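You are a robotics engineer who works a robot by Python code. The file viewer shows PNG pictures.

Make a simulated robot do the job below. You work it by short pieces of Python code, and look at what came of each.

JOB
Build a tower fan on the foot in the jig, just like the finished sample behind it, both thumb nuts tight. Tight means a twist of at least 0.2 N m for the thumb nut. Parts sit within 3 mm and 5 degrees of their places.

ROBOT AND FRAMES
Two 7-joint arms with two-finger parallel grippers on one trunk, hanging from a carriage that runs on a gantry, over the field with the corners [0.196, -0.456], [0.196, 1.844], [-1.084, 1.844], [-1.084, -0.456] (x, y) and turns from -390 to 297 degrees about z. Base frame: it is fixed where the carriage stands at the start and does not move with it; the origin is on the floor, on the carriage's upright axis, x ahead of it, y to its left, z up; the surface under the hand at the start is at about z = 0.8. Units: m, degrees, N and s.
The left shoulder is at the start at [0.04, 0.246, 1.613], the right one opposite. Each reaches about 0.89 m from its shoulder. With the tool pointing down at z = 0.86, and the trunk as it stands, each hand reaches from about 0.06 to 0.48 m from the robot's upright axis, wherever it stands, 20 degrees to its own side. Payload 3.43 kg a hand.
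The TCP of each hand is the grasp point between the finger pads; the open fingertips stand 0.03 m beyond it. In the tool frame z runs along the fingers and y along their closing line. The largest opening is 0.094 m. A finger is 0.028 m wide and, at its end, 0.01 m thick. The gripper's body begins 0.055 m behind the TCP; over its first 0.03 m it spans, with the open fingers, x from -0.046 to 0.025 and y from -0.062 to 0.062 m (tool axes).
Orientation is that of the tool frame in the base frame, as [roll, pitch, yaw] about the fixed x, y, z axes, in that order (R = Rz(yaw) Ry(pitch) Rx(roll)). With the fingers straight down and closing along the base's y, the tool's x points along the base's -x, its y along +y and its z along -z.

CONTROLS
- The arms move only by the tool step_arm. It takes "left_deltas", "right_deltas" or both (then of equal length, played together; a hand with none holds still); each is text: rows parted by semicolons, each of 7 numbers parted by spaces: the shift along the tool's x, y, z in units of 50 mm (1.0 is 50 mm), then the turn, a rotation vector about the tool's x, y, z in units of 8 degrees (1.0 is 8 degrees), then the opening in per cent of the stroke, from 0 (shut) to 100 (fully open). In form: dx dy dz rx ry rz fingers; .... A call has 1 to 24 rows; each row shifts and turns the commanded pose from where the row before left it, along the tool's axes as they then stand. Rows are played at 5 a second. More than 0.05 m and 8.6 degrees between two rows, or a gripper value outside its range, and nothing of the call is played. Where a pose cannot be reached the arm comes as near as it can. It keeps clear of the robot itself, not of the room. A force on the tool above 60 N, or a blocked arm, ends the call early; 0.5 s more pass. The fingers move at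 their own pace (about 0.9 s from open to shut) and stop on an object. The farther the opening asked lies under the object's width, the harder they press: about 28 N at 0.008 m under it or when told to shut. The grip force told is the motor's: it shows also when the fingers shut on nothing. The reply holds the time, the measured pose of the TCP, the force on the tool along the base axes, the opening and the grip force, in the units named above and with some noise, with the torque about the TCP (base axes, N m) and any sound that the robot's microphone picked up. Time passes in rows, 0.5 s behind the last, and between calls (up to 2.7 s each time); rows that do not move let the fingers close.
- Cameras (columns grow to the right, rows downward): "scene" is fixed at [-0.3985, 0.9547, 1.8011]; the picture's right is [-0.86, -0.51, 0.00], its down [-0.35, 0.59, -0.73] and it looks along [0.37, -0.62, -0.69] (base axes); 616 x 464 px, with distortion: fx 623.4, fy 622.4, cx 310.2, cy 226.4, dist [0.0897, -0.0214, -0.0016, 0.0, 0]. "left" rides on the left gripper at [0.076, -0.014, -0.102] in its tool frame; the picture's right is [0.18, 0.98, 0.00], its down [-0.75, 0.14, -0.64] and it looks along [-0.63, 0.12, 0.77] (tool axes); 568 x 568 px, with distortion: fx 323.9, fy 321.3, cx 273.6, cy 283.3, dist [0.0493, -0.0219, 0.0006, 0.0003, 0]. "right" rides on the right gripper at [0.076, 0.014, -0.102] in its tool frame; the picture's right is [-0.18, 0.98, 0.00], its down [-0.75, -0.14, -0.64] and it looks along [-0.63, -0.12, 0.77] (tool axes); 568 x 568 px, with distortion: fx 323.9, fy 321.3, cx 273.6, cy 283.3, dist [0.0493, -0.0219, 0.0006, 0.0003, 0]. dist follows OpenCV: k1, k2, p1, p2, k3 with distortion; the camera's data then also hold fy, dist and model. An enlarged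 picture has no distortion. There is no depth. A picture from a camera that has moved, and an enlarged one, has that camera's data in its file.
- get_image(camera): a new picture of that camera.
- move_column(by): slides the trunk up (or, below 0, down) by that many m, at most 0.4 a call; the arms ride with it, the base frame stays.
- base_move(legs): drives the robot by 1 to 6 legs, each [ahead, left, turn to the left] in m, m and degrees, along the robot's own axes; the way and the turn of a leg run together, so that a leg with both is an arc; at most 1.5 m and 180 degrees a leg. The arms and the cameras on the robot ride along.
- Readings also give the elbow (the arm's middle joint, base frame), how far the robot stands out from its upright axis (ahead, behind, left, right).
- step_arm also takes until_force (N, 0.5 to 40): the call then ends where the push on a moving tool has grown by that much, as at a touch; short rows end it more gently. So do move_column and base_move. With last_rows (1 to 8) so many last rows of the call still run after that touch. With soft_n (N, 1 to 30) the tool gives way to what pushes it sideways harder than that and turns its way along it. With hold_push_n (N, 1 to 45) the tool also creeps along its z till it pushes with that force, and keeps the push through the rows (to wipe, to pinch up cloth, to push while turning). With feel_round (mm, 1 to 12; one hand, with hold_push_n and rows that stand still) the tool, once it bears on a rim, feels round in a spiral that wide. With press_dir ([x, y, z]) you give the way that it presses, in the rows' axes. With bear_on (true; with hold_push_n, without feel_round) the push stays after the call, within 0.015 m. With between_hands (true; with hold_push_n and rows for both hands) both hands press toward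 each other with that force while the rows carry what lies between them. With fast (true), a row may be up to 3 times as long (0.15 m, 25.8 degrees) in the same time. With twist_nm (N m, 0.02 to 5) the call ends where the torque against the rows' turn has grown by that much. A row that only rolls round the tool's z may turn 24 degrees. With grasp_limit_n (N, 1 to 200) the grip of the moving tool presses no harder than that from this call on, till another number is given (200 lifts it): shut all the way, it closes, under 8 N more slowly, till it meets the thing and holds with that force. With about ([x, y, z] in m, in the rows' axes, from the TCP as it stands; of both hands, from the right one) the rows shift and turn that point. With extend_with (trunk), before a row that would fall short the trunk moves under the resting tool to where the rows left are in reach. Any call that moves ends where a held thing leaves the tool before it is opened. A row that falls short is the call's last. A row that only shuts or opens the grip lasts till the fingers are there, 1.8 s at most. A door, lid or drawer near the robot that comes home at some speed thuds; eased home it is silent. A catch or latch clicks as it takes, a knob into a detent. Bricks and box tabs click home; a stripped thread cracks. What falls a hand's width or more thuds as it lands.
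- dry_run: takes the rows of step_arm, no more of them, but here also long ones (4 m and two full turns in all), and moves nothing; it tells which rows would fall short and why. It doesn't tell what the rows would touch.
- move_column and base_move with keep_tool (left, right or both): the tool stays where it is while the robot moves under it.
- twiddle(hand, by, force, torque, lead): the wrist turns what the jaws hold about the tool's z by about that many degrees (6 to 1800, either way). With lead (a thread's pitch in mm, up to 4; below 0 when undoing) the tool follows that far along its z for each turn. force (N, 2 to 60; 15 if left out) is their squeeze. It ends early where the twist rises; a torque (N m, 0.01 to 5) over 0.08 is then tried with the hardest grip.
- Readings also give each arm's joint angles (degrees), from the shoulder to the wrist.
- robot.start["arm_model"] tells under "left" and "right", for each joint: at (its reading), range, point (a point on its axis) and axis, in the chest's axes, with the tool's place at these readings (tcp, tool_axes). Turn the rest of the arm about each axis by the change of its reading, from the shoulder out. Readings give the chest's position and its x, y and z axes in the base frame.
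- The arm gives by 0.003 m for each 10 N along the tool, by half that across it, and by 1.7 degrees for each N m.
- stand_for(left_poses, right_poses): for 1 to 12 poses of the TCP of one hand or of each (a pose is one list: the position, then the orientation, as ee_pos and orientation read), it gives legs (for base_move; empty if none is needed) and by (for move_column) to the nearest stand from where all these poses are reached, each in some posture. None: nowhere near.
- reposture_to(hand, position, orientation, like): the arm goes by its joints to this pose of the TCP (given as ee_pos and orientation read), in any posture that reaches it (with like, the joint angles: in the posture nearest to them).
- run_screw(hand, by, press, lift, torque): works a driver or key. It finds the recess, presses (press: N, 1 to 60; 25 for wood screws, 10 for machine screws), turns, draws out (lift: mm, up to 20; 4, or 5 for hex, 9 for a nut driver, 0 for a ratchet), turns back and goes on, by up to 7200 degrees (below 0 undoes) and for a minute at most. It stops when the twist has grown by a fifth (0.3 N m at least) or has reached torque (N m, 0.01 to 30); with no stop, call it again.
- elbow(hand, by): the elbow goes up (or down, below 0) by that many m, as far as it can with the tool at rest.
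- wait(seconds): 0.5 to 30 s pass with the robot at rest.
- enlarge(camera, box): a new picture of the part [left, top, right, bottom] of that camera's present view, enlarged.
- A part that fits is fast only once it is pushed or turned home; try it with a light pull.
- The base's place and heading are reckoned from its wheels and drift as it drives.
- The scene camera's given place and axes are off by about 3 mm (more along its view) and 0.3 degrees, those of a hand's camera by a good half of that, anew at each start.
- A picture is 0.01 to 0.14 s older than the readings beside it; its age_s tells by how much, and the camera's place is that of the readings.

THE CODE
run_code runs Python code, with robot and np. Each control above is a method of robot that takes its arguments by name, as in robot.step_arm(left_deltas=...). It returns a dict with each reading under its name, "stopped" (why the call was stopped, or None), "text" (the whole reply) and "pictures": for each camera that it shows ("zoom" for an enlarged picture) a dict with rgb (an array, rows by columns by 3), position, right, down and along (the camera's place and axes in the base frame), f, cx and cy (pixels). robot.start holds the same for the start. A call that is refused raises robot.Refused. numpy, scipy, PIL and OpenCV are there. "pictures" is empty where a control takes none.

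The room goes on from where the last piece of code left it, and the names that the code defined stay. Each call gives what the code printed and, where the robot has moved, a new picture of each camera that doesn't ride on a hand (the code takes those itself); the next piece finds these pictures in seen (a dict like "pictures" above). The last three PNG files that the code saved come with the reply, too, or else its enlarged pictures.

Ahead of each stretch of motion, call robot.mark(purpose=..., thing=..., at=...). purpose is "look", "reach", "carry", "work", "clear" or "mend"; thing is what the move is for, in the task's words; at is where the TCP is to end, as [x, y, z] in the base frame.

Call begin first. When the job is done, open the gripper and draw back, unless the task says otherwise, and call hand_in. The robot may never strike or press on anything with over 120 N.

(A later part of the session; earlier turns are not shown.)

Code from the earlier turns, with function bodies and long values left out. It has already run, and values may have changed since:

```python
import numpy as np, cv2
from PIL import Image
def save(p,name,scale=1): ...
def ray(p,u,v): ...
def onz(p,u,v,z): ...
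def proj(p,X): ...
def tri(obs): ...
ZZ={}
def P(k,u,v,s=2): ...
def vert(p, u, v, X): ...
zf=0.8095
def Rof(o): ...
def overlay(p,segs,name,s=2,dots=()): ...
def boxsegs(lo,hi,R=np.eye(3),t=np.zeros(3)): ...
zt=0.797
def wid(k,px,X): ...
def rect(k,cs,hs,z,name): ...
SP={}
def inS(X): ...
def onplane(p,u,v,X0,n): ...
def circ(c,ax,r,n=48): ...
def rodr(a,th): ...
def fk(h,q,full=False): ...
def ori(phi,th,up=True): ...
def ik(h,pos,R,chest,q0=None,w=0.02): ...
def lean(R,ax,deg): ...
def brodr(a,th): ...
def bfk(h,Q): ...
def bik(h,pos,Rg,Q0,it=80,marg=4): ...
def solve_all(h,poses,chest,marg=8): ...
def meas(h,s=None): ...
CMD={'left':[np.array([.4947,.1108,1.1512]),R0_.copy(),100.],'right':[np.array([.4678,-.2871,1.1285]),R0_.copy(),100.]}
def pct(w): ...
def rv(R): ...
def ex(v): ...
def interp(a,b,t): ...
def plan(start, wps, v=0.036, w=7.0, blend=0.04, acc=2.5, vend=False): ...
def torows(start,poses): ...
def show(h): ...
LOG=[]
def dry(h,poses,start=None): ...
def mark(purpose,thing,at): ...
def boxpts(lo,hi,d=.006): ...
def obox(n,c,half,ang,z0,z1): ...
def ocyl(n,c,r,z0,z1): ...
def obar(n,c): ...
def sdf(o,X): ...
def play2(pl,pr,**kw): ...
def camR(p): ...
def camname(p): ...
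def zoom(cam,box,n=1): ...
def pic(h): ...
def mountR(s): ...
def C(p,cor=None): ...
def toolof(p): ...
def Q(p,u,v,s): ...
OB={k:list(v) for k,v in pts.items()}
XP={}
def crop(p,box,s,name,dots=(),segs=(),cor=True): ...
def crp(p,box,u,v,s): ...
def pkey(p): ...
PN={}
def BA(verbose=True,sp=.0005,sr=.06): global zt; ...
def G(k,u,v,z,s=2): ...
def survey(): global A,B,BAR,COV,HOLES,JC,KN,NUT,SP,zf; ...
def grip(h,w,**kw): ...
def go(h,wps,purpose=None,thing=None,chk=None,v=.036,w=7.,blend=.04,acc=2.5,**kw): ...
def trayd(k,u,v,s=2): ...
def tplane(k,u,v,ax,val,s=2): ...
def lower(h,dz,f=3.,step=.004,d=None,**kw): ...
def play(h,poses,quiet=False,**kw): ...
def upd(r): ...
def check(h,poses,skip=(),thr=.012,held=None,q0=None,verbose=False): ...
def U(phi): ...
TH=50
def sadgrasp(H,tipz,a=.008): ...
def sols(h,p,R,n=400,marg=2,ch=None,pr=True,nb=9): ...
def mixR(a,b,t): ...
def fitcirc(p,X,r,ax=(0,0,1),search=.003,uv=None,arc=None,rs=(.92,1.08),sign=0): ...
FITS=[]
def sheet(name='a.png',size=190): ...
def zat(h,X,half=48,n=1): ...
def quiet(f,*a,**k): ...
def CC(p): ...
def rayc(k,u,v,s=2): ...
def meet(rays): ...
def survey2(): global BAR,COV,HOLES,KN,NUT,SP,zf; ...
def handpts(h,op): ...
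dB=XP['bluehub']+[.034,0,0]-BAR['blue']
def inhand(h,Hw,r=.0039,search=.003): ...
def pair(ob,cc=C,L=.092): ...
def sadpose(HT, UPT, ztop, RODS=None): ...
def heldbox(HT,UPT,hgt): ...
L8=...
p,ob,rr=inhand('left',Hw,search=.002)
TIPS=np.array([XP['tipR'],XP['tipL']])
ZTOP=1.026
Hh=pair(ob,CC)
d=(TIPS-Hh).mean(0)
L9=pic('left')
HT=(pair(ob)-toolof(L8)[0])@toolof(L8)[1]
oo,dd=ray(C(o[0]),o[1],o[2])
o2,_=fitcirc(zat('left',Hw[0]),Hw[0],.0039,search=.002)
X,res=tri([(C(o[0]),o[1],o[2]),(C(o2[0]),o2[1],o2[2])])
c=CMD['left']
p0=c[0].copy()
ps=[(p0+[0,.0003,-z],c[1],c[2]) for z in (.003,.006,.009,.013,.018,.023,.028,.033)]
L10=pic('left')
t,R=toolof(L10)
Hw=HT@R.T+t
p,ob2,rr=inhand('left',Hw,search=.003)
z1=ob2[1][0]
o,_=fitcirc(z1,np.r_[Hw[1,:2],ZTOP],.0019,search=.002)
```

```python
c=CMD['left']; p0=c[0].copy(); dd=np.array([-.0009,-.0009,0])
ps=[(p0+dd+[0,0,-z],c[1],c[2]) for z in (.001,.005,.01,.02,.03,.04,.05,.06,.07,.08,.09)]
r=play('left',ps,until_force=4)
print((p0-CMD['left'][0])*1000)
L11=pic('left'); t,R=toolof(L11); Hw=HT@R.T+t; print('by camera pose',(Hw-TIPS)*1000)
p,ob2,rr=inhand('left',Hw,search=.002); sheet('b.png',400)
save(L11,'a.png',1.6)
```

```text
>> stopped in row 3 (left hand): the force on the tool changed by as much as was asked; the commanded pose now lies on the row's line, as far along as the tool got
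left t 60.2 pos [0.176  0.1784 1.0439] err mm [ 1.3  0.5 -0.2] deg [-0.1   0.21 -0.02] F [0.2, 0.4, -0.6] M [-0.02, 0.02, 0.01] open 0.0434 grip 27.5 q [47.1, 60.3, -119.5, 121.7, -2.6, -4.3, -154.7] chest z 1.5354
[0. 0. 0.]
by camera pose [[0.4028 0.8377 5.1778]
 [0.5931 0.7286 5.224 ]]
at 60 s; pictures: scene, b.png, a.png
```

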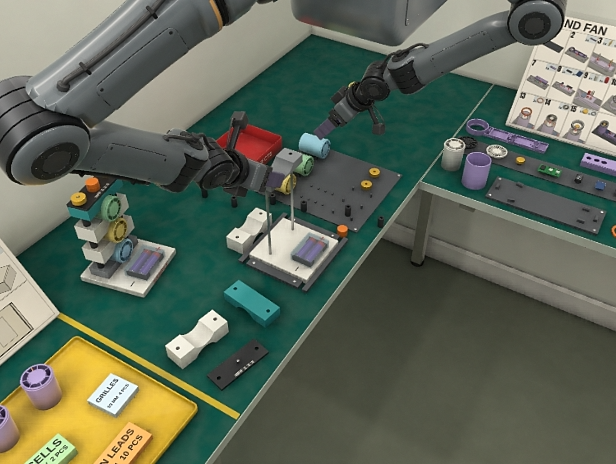

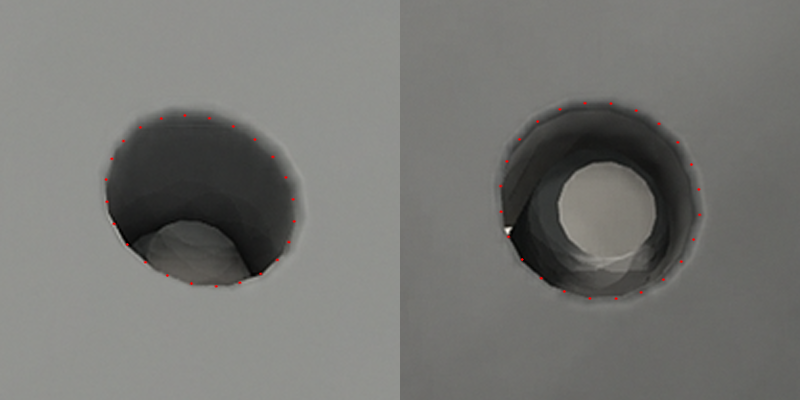

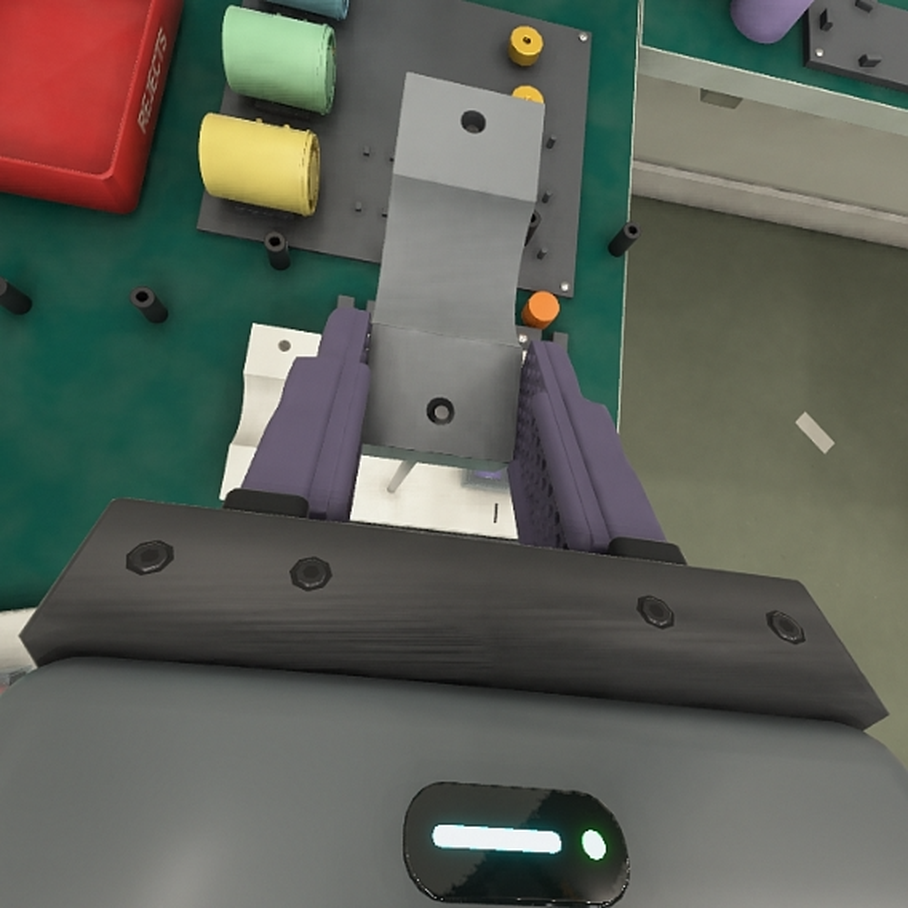

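```python
def rodinhole(h='left'):
    p=pic(h); t,R=toolof(p); Hw=HT@R.T+t; z=zat(h,Hw[1]); o,_=fitcirc(z,np.r_[Hw[1,:2],ZTOP],.0019,search=.002); oh,_=fitcirc(z,Hw[1],.0039,search=.001)
    e=onz(C(z),oh[1],oh[2],Hw[1,2])-onz(C(z),o[1],o[2],ZTOP); print('hole minus tip',e*1000,'by pose',((Hw-TIPS)*1000).round(2).tolist()); return e
c=CMD['left']; go('left',[(c[0]+[-.001,-.001,.0015],None,None)],acc=1)
e=rodinhole(); sheet('a.png',300)
```

```text
left t 60.6 pos [0.1751 0.1769 1.0446] err mm [ 1.4 -0.  -1. ] deg [-0.1   0.21 -0.02] F [-0.2, 0.5, -0.7] M [0.01, 0.01, -0.01] open 0.0434 grip 27.3 q [47.1, 60.2, -119.5, 121.9, -2.5, -4.6, -154.6] chest z 1.5354
hole minus tip [ 0.6203 -0.6209  5.1019] by pose [[0.15, -0.96, 5.29], [0.39, -1.07, 5.26]]
at 61 s; pictures: scene, a.png
```

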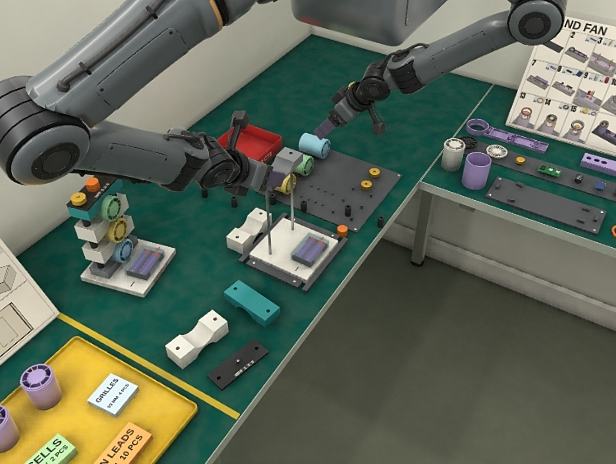

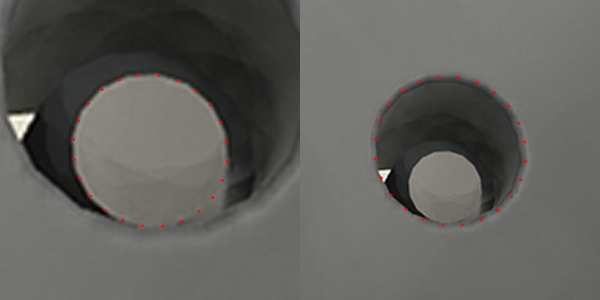

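```python
c=CMD['left']; p0=c[0].copy(); dd=np.array([-.0008,0,0])
ps=[(p0+dd+[0,0,-z],c[1],c[2]) for z in (.001,.003,.006,.01,.02,.03,.04,.05,.06,.07,.08,.09)]
r=play('left',ps,until_force=4)
print((p0-CMD['left'][0])*1000)
L11=pic('left'); t,R=toolof(L11); Hw=HT@R.T+t; print('by camera pose',(Hw-TIPS)*1000)
ZZ['L11']=zoom('left',[170,20,450,340],1); save(ZZ['L11'],'a.png',1.5)
```

```text
>> stopped in row 5 (left hand): the force on the tool changed by as much as was asked; the commanded pose now lies on the row's line, as far along as the tool got
left t 62.1 pos [0.1737 0.1788 1.0377] err mm [0.8 1.9 0. ] deg [-0.    0.15 -0.04] F [1.1, 1.9, 0.5] M [0.05, -0.03, 0.04] open 0.0434 grip 26.9 q [46.2, 59.7, -119.4, 120.9, -2.0, -4.5, -155.1] chest z 1.5354
[0.8 0.  7.9]
by camera pose [[-0.011  -0.7498 -1.4742]
 [-0.1446 -0.8591 -1.1119]]
at 62 s; pictures: scene, a.png
```

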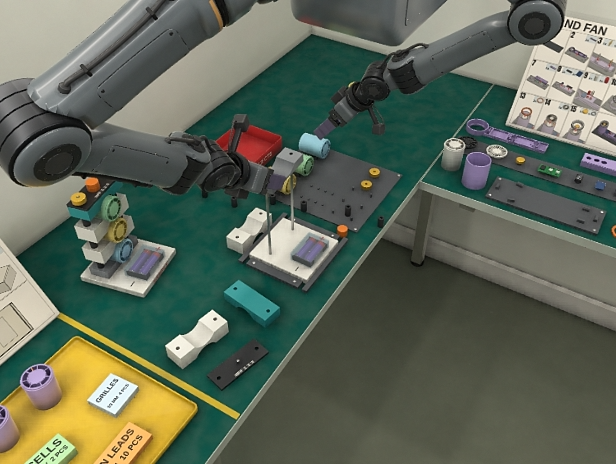

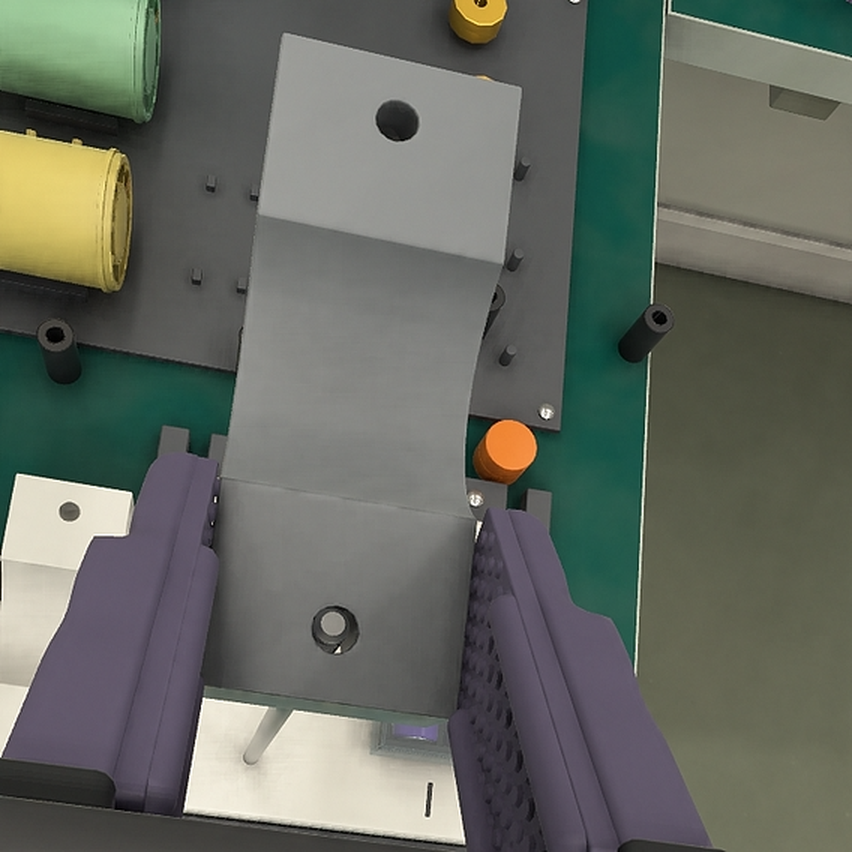

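```python
za=zoom('left',[253,28,349,124],3); zb_=zoom('left',[228,210,324,306],3)
Image.fromarray(np.hstack([za['rgb'][184:384,184:384],zb_['rgb'][184:384,184:384]])).resize((1200,600),Image.LANCZOS).save('a.png')
ZZ['s14']=zoom('scene',[236,140,338,217],3); save(ZZ['s14'],'b.png',2)
of,_=fitcirc(za,Hw[0],.0039,uv=(284,240),search=.005); on,_=fitcirc(zb_,Hw[1],.0039,search=.002)
os_,_=fitcirc(ZZ['s14'],Hw[0]+[0,0,.006],.0039,search=.004)
Xf,res=tri([(C(za),of[1],of[2]),(C(os_[0]),os_[1],os_[2])]); print('far hole - tip',(Xf-TIPS[0])*1000,res)
ot,_=fitcirc(zb_,np.r_[Hw[1,:2],ZTOP],.0019,search=.002); print('near hole - tip',(onz(C(zb_),on[1],on[2],Hw[1,2])-onz(C(zb_),ot[1],ot[2],ZTOP))*1000)
o,d=ray(C(za),of[1],of[2]); Xn=onz(C(zb_),on[1],on[2],Hw[1,2]); ts=np.linspace(.1,.25,3000); Xs=o+ts[:,None]*d; i=np.argmin(np.abs(np.linalg.norm(Xs-Xn,axis=1)-.092)+(ts<.15)); print('far by spacing',(Xs[i]-TIPS[0])*1000,'near',(Xn-TIPS[1])*1000)
sheet('c.png',280)
print('tips in this view',(onz(C(zb_),ot[1],ot[2],ZTOP)-TIPS[1])*1000)
```

```text
far hole - tip [-0.1082 -0.6369  3.701 ] [np.float64(0.00036914726903571895), np.float64(0.0003691472690357233)]
near hole - tip [-0.5592  0.5222 -1.2736]
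far by spacing [-0.0615 -0.2461  4.6185] near [-0.0097 -0.5523 -1.1119]
tips in this view [ 0.5495 -1.0745  0.1618]
at 62 s; pictures: a.png, b.png, c.png
```

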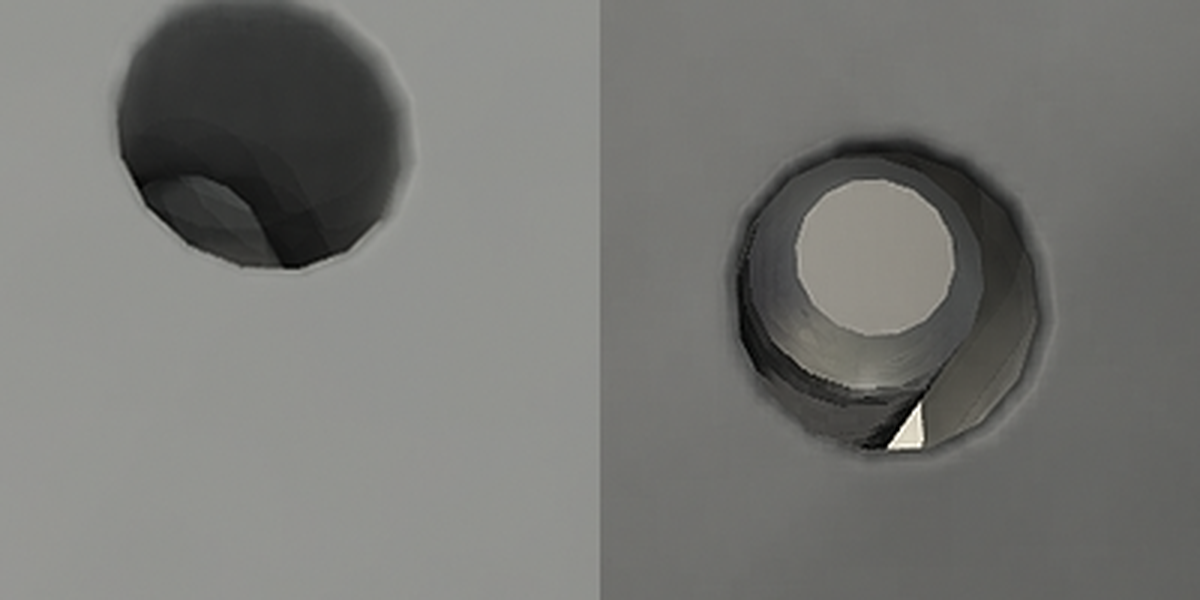

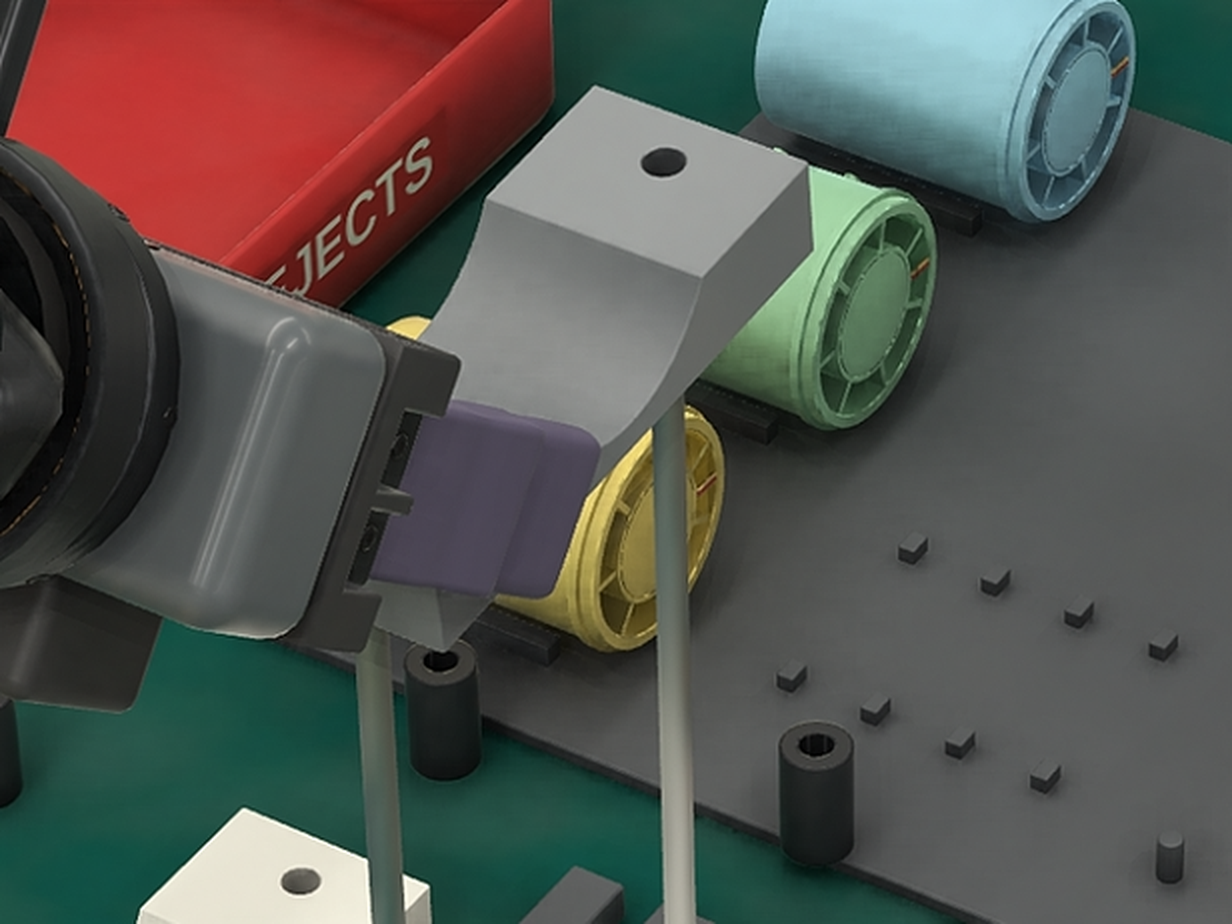

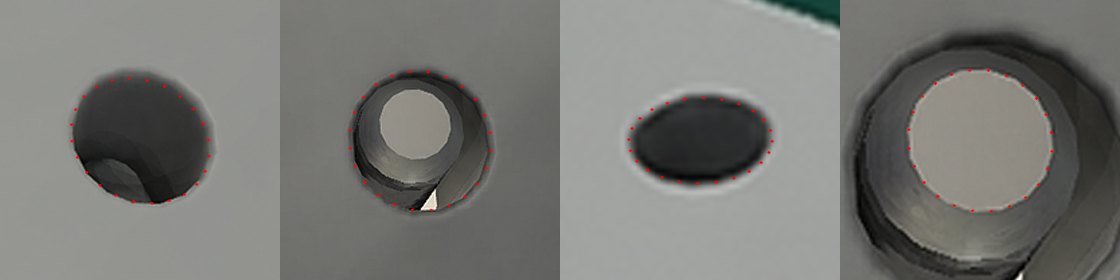

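```python
c=CMD['left']; p0,Rc=c[0].copy(),c[1].copy(); piv=p0+Rc@HT[1]-[0,0,.012]
mark('mend','grey saddle',p0)
sh=np.array([.0006,.0002,.0006]); ps=[(p0+sh,Rc,c[2])]
for a in (.6,1.4,2.3,3.1,3.55):
    E=rodr([1,0,0],np.radians(a)); ps.append((piv+E@(p0-piv)+sh*[1,1-a/3.55,1],E@Rc,c[2]))
print('far end moves',(ps[-1][0]+ps[-1][1]@HT[0]-p0-Rc@HT[0])*1000)
r=play('left',ps,until_force=5)
L12=pic('left'); t,R=toolof(L12)
za=zoom('left',[250,20,346,116],3); zb_=zoom('left',[228,210,324,306],3)
Image.fromarray(np.hstack([za['rgb'][134:434,134:434],zb_['rgb'][134:434,134:434]])).resize((1200,600),Image.LANCZOS).save('a.png')
ZZ['s15']=zoom('scene',[236,140,338,217],2); save(ZZ['s15'],'b.png',1.5)
```

```text
far end moves [ 0.6    -0.5436 -5.1189]
left t 63.7 pos [0.1735 0.1754 1.0398] err mm [0.  0.  1.1] deg [-0.15  0.3   0.02] F [0.5, -0.2, -0.7] M [0.03, -0.01, -0.01] open 0.0434 grip 27.5 q [47.2, 59.2, -119.1, 122.8, -4.3, -9.6, -153.4] chest z 1.5354
at 64 s; pictures: scene, a.png, b.png
```

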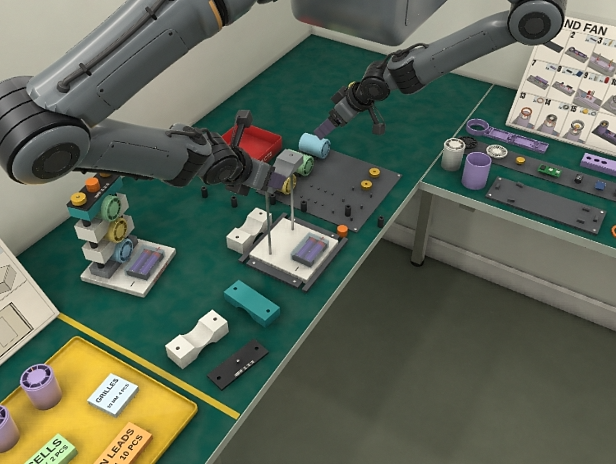

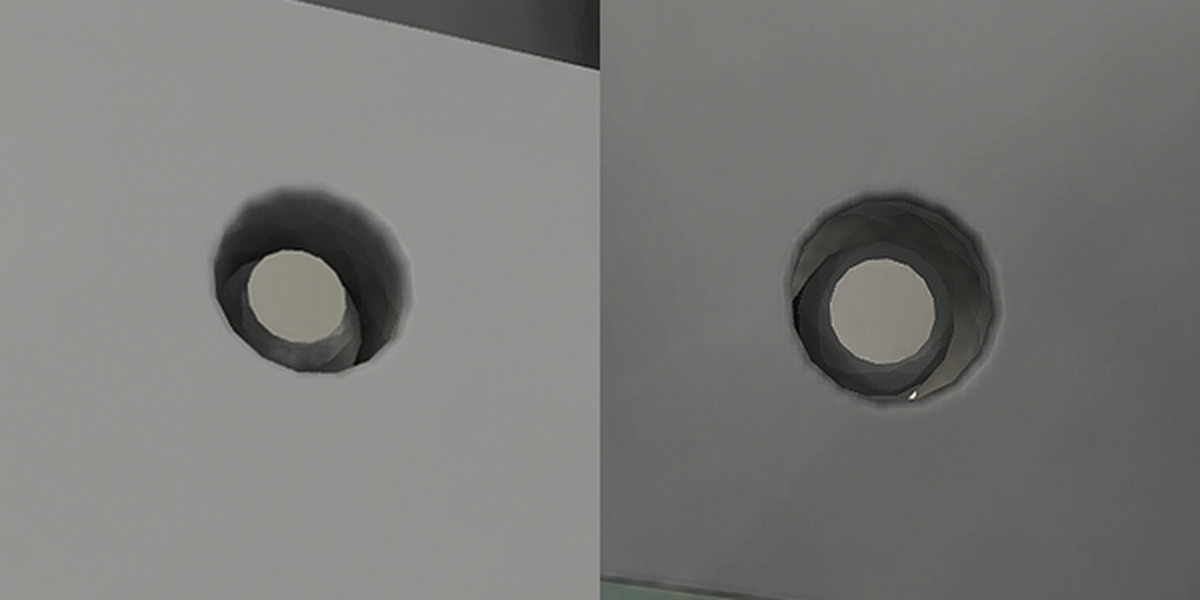

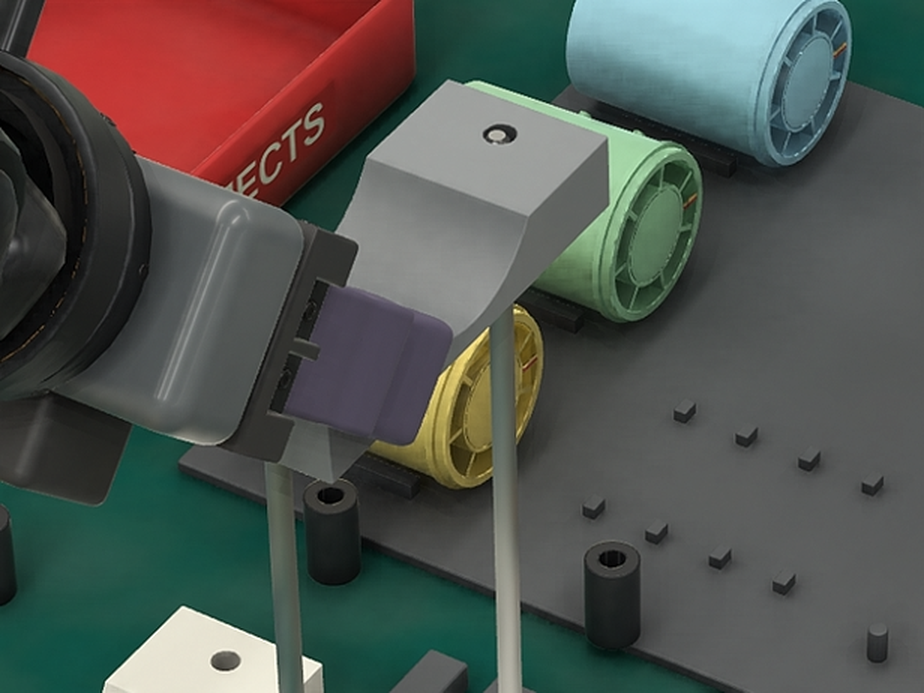

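```python
of,_=fitcirc(za,Hw[0],.0039,uv=(134+314/2,134+280/2),search=.0005); on,_=fitcirc(zb_,Hw[1],.0039,uv=(134+(895-600)/2,134+298/2),search=.0005); FITS.clear()
HT=(pair([of,on])-t)@R; UPT=R.T@np.array([0,0,1.]); print(HT*1000)
mark('carry','grey saddle',sadpose(HT,UPT,zf+.02)[0])
c=CMD['left']; p0=c[0].copy()
ps=[(p0+[.0004+z*.003,0,-z],c[1],c[2]) for z in (.002,.006,.012,.02,.03,.04,.05,.06,.07)]
r=play('left',ps,until_force=3)
def holeview(name='a.png',h='left'):
    p=pic(h); t,R=toolof(p); Hw=HT@R.T+t; print('by pose',((Hw-TIPS)*1000).round(2).tolist())
    zs=[zat(h,X,n=2) for X in Hw]; ims=[]
    for z,X in zip(zs,Hw):
        u,v=np.round(proj(C(z),X)[0]).astype(int); crop(z,[u-110,max(0,v-110),u+110,max(0,v-110)+220],2.5,'t.png',segs=[circ(X,[0,0,1],.0039)]); ims.append(np.array(Image.open('t.png')))
    import os; os.remove('t.png'); Image.fromarray(np.hstack(ims)).save(name); return zs,Hw
zs,Hw=holeview()
```

```text
[[58.1475 -0.2783 80.7597]
 [-4.7326  0.0796 13.6034]]
>> stopped in row 3 (left hand): the force on the tool changed by as much as was asked; the commanded pose now lies on the row's line, as far along as the tool got
left t 64.9 pos [0.1743 0.176  1.0346] err mm [ 0.4  0.6 -0. ] deg [-0.05  0.23  0.1 ] F [0.8, 2.4, -0.1] M [0.07, -0.05, 0.01] open 0.0434 grip 26.6 q [46.5, 58.6, -119.0, 121.8, -3.8, -9.4, -153.7] chest z 1.5354
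by pose [[-0.67, 0.37, -5.09], [-0.72, 0.26, -5.02]]
at 65 s; pictures: scene, a.png
```

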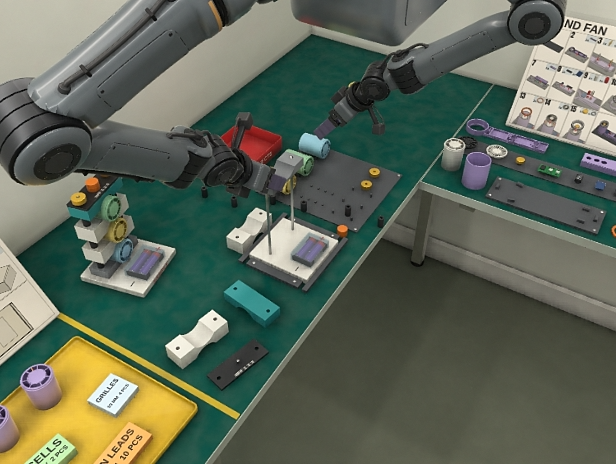

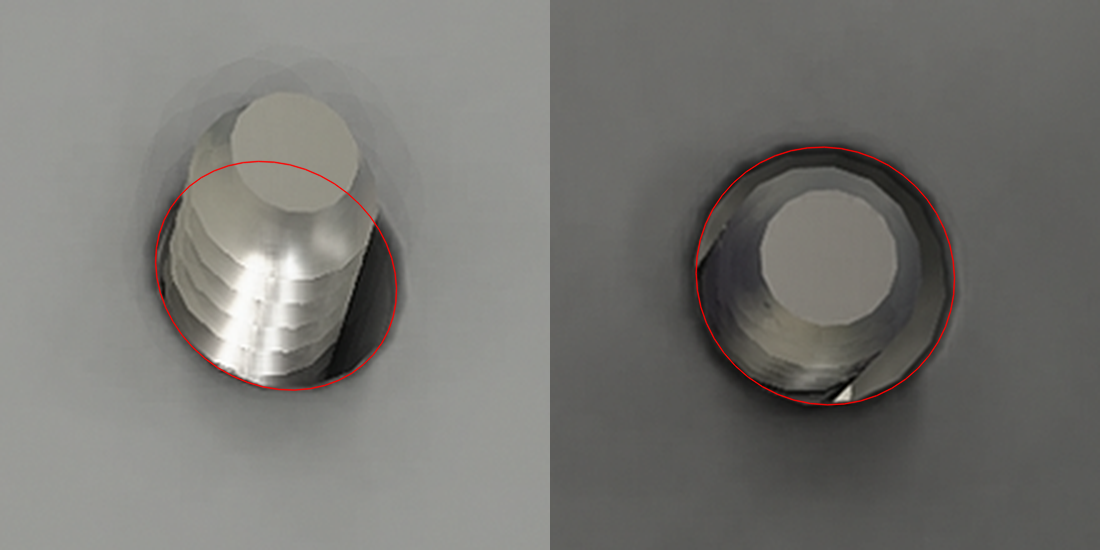

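```python
for i in (0,1):
    z=zs[i]; uv=proj(C(z),np.r_[Hw[i,:2]+[.0005,.0005],ZTOP])[0]; o,_=fitcirc(z,np.r_[Hw[i,:2],ZTOP],.0019,uv=uv,search=.001); print(i,'hole minus tip',(Hw[i]-onz(C(z),o[1],o[2],ZTOP))*1000)
    if i==0: tp_=[o]
    else: tp_.append(o)
T_=pair(tp_); print('by spacing',(Hw-T_)*1000)
sheet('a.png',300)
```

```text
0 hole minus tip [-0.5762 -0.3452 -5.2027]
1 hole minus tip [-0.646  -0.5589 -5.1834]
by spacing [[-0.6165 -0.625  -5.5113]
 [-0.6862 -0.625  -5.492 ]]
at 65 s; pictures: a.png
```

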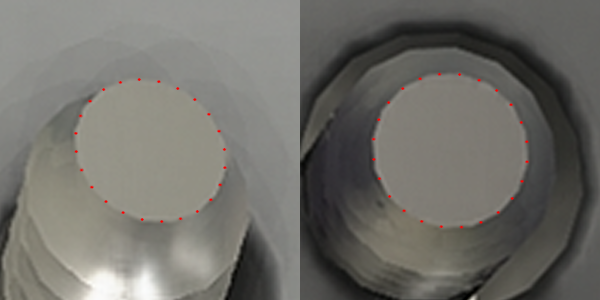

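```python
c=CMD['left']; p0=c[0].copy()
ps=[(p0+[.0009+z*.002,.001,-z],c[1],c[2]) for z in (.002,.006,.012,.02,.03,.04,.05,.06,.07,.08)]
r=play('left',ps,until_force=5)
zs,Hw=holeview()
```

```text
left t 68.7 pos [0.1736 0.1757 0.9546] err mm [-1.3 -0.7 -0. ] deg [-0.05  0.37  0.05] F [-0.5, -0.3, 0.2] M [0.05, 0.0, 0.0] open 0.0434 grip 26.9 q [39.7, 50.5, -118.4, 105.9, 1.0, -2.5, -155.4] chest z 1.5354
by pose [[0.5, 0.38, -83.56], [0.51, 0.27, -83.43]]
at 69 s; pictures: scene, a.png
```

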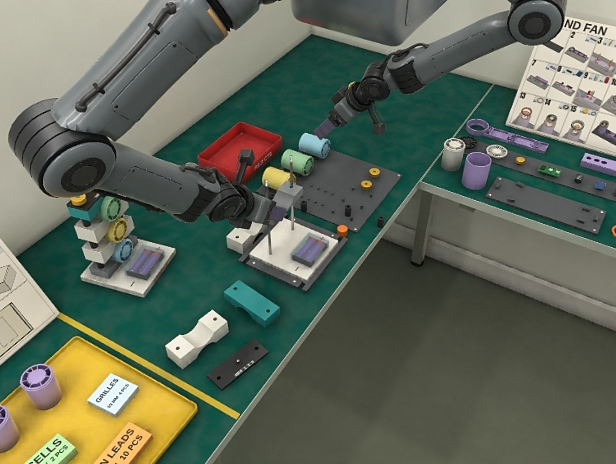

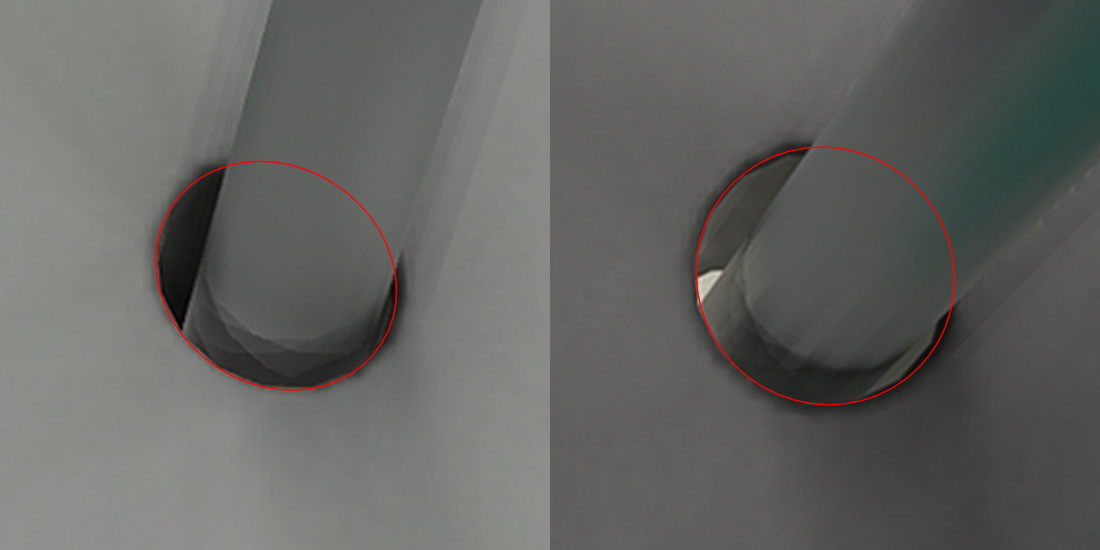

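```python
c=CMD['left']; p0=c[0].copy()
ps=[(p0+[-.0003,0,-z],c[1],c[2]) for z in (.005,.015,.03,.045,.06,.075,.09,.098,.102,.105,.1075,.1095,.1115)]
r=play('left',ps,until_force=5); print((p0-CMD['left'][0])*1000)
zs,Hw=holeview()
ZZ['s16']=zoom('scene',[230,200,332,277],2); save(ZZ['s16'],'b.png',1.5)
```

```text
>> stopped in row 12 (left hand): the force on the tool changed by as much as was asked; the commanded pose now lies on the row's line, as far along as the tool got
left t 73.9 pos [0.1737 0.1759 0.8497] err mm [-0.9 -0.5 -0. ] deg [ 0.05  0.37 -0.05] F [0.8, -0.6, -0.5] M [0.06, -0.04, 0.04] open 0.0434 grip 27.4 q [30.5, 38.0, -116.8, 81.1, 5.9, 8.2, -155.2] chest z 1.5354
[  0.3     0.    104.925]
by pose [[-0.92, 1.04, -189.72], [-0.93, 0.93, -189.53]]
at 74 s; pictures: scene, a.png, b.png
```

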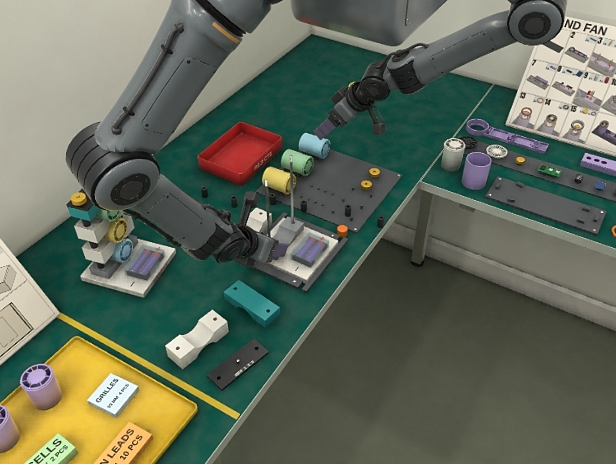

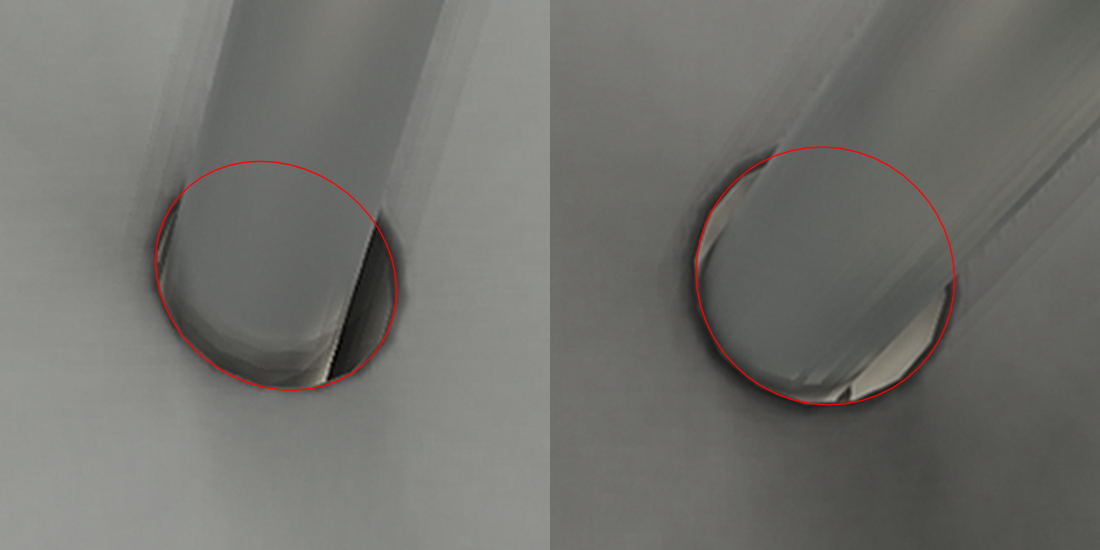

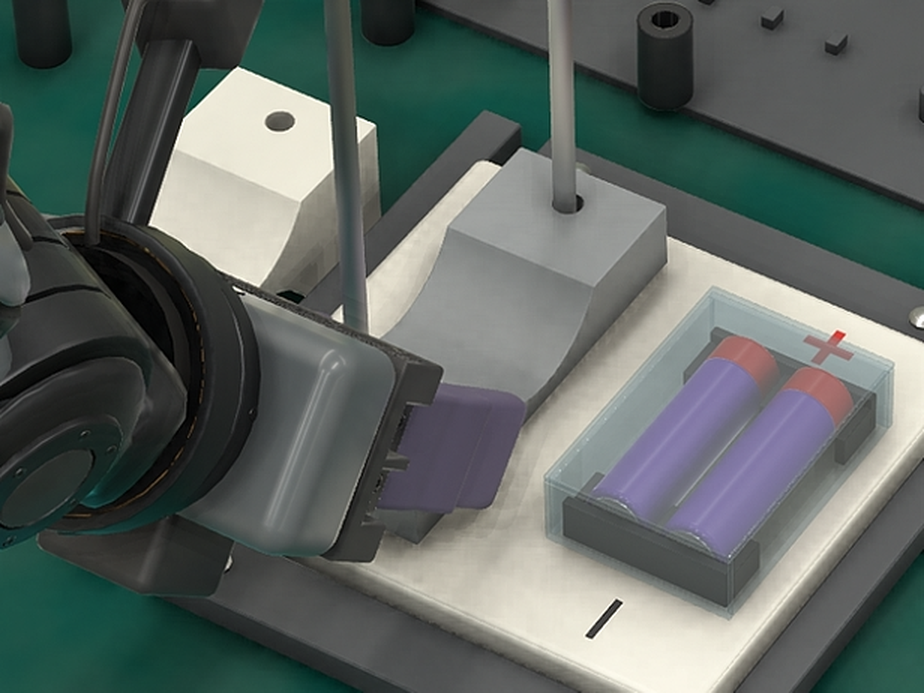

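```python
survey2(); zf=.814
for k in ('S1','S2','S3','S5','S6'): SP[k]=XP[k].copy(); ocyl(k,SP[k],.0075,zt,SP[k][2])
SPP=dict(SP)
JC=np.array([.1745,.1228,zf]); ocyl('rodR',[.1744,.077],.003,zf,ZTOP); ocyl('rodL',[.1744,.169],.003,zf,ZTOP)
obox('T0',JC,[.022,.058],0,zf,zf+.02)
AS=.015
def spgrasp(S,phi,lift=.003): 
    p=S-AS*U(phi); p[2]=S[2]-.0265+lift+.030; return p,ori(phi,TH)
sp,sR=spgrasp(SPP['S3'],-97)
c=CMD['left']; c0=[c[0],c[1],pct(.053)]
pl=plan(c0,[(c[0]+[0,.045,.03],None,None,.025),([.27,.215,.92],ori(-95,TH),pct(.04),.05),(sp+[0,.012,.075],sR,pct(.03),.03),(sp+[0,0,.04],sR,pct(.03))])
q=check('left',pl,thr=.02); txt=dry('left',pl); print(txt)
q=check('left',plan(pl[-1],[(sp,None,None)]),q0=q,thr=.02)
```

```text
check left 12 rows; ik err 0.0 margin 15 j 7 dq 6 q end [  39.   17. -113.   67.   -6.   11. -148.] ; near: tip-T0 4@0, tip-foot 10@0, tip-batIn 11@0, fing-T0 12@0, tip-jig 15@0, cam-rodL 16@0, fing-whiteB 17@0, tip-S3 18@11, tip-rodL 19@2
every row is in reach
check left 4 rows; ik err 0.0 margin 23 j 7 dq 5 q end [  35.   12. -113.   54.   -5.   18. -149.] ; near: tip-table 3@3, tip-mat 3@3, tip-yellow 7@2, tip-S3 8@2, back-whiteB 10@3, fing-S3 13@3, fing-whiteB 14@3, rail-whiteB 15@3, fing-table 19@3
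at 74 s; pictures: scene
```

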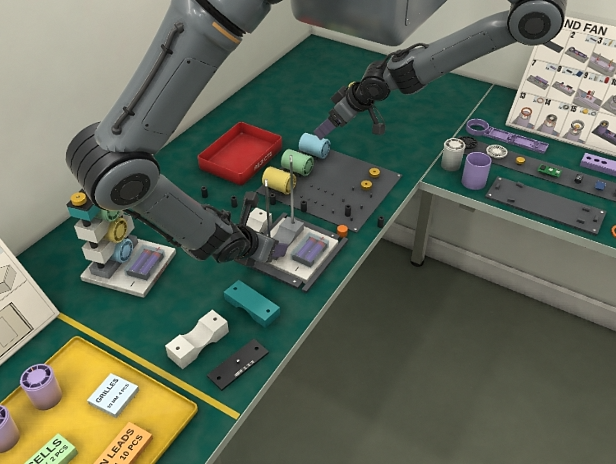

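```python
mark('clear','grey saddle',c[0]+[0,.045,.03]); grip('left',.053)
mark('reach','spacer',sp); play('left',pl)
L13=pic('left'); o,rr=fitcirc(zat('left',SPP['S3']),SPP['S3'],.0036,search=.002); print('S3',onz(C(o[0]),o[1],o[2],SPP['S3'][2]),SPP['S3'],rr)
OB['S3'].append(o)
R9=pic('right')
X=XP['bluehub']; b,rb=fitcirc(zat('right',X,70),X,.0143,ax=(1,0,0),search=.003); OB['bluehub'].append(b)
X=BAR['green']+dB-[.034,0,0]; a,ra=fitcirc(ZZ['barrels'],X,.0143,ax=(1,0,0),search=.002); b,rb=fitcirc(zat('right',X,70),X,.0143,ax=(1,0,0),search=.003); OB['greenhub']=[a,b]; print(ra,rb)
sheet('a.png',280); BA(False); print(XP['bluehub'],XP['greenhub'],XP['S3'],PN[pkey(R9)][:3]*1000,PN[pkey(L13)][:3]*1000)
segs=[circ(XP[k]+[x,0,0],[1,0,0],r) for k in('bluehub','greenhub') for x,r in((0,.0255),(.068,.025))]
overlay(CC(R9),segs,'b.png',2)
ZZ['s17']=zoom('scene',[240,200,342,277],2); save(ZZ['s17'],'c.png',1.5)
```

```text
left t 74.6 pos [0.1736 0.176  0.8496] err mm [-1.  -0.4 -0.1] deg [ 0.05  0.37 -0.05] F [0.1, 0.3, -0.3] M [0.01, -0.02, -0.03] open 0.0531 grip 0.0 q [30.5, 38.0, -116.8, 81.1, 5.9, 8.2, -155.2] chest z 1.5354
left t 77.5 pos [0.2741 0.0248 0.8698] err mm [-1.6 -0.2 -2.8] deg [-0.16  0.34  0.12] F [-0.1, 0.8, 0.3] M [0.01, -0.01, 0.0] open 0.0301 grip 0.1 q [38.3, 17.3, -112.0, 66.6, -6.8, 12.0, -148.1] chest z 1.5354
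S3 [0.2742 0.0089 0.8261] [0.2738 0.0102 0.8261] 0.0035700216439344184
0.015211561546222906 0.014683317863798544
scene [ 0.04 -0.54  5.44] [ 0.294  0.029 -0.171] +- [1.5 1.3 1.5]
left [-2.02 -0.57 -1.07] [-0.027  0.155  0.14 ] +- [0.3 0.3 0.5]
right [1.   1.19 0.14] [-0.019  0.083 -0.048] +- [0.3 0.5 0.5]
finger [13.6007 29.2923  0.9144] table 0.8004 +- 0.0005 odo [ 0.2781 -0.1811] cost 80.8
[ 0.2543 -0.212   0.8321] [ 0.255  -0.1273  0.8315] [0.2741 0.0097 0.8264] [-0.3868  0.1068 -0.3764] [-0.1482  0.338  -0.0635]
at 77 s; pictures: scene, a.png, b.png, c.png
```

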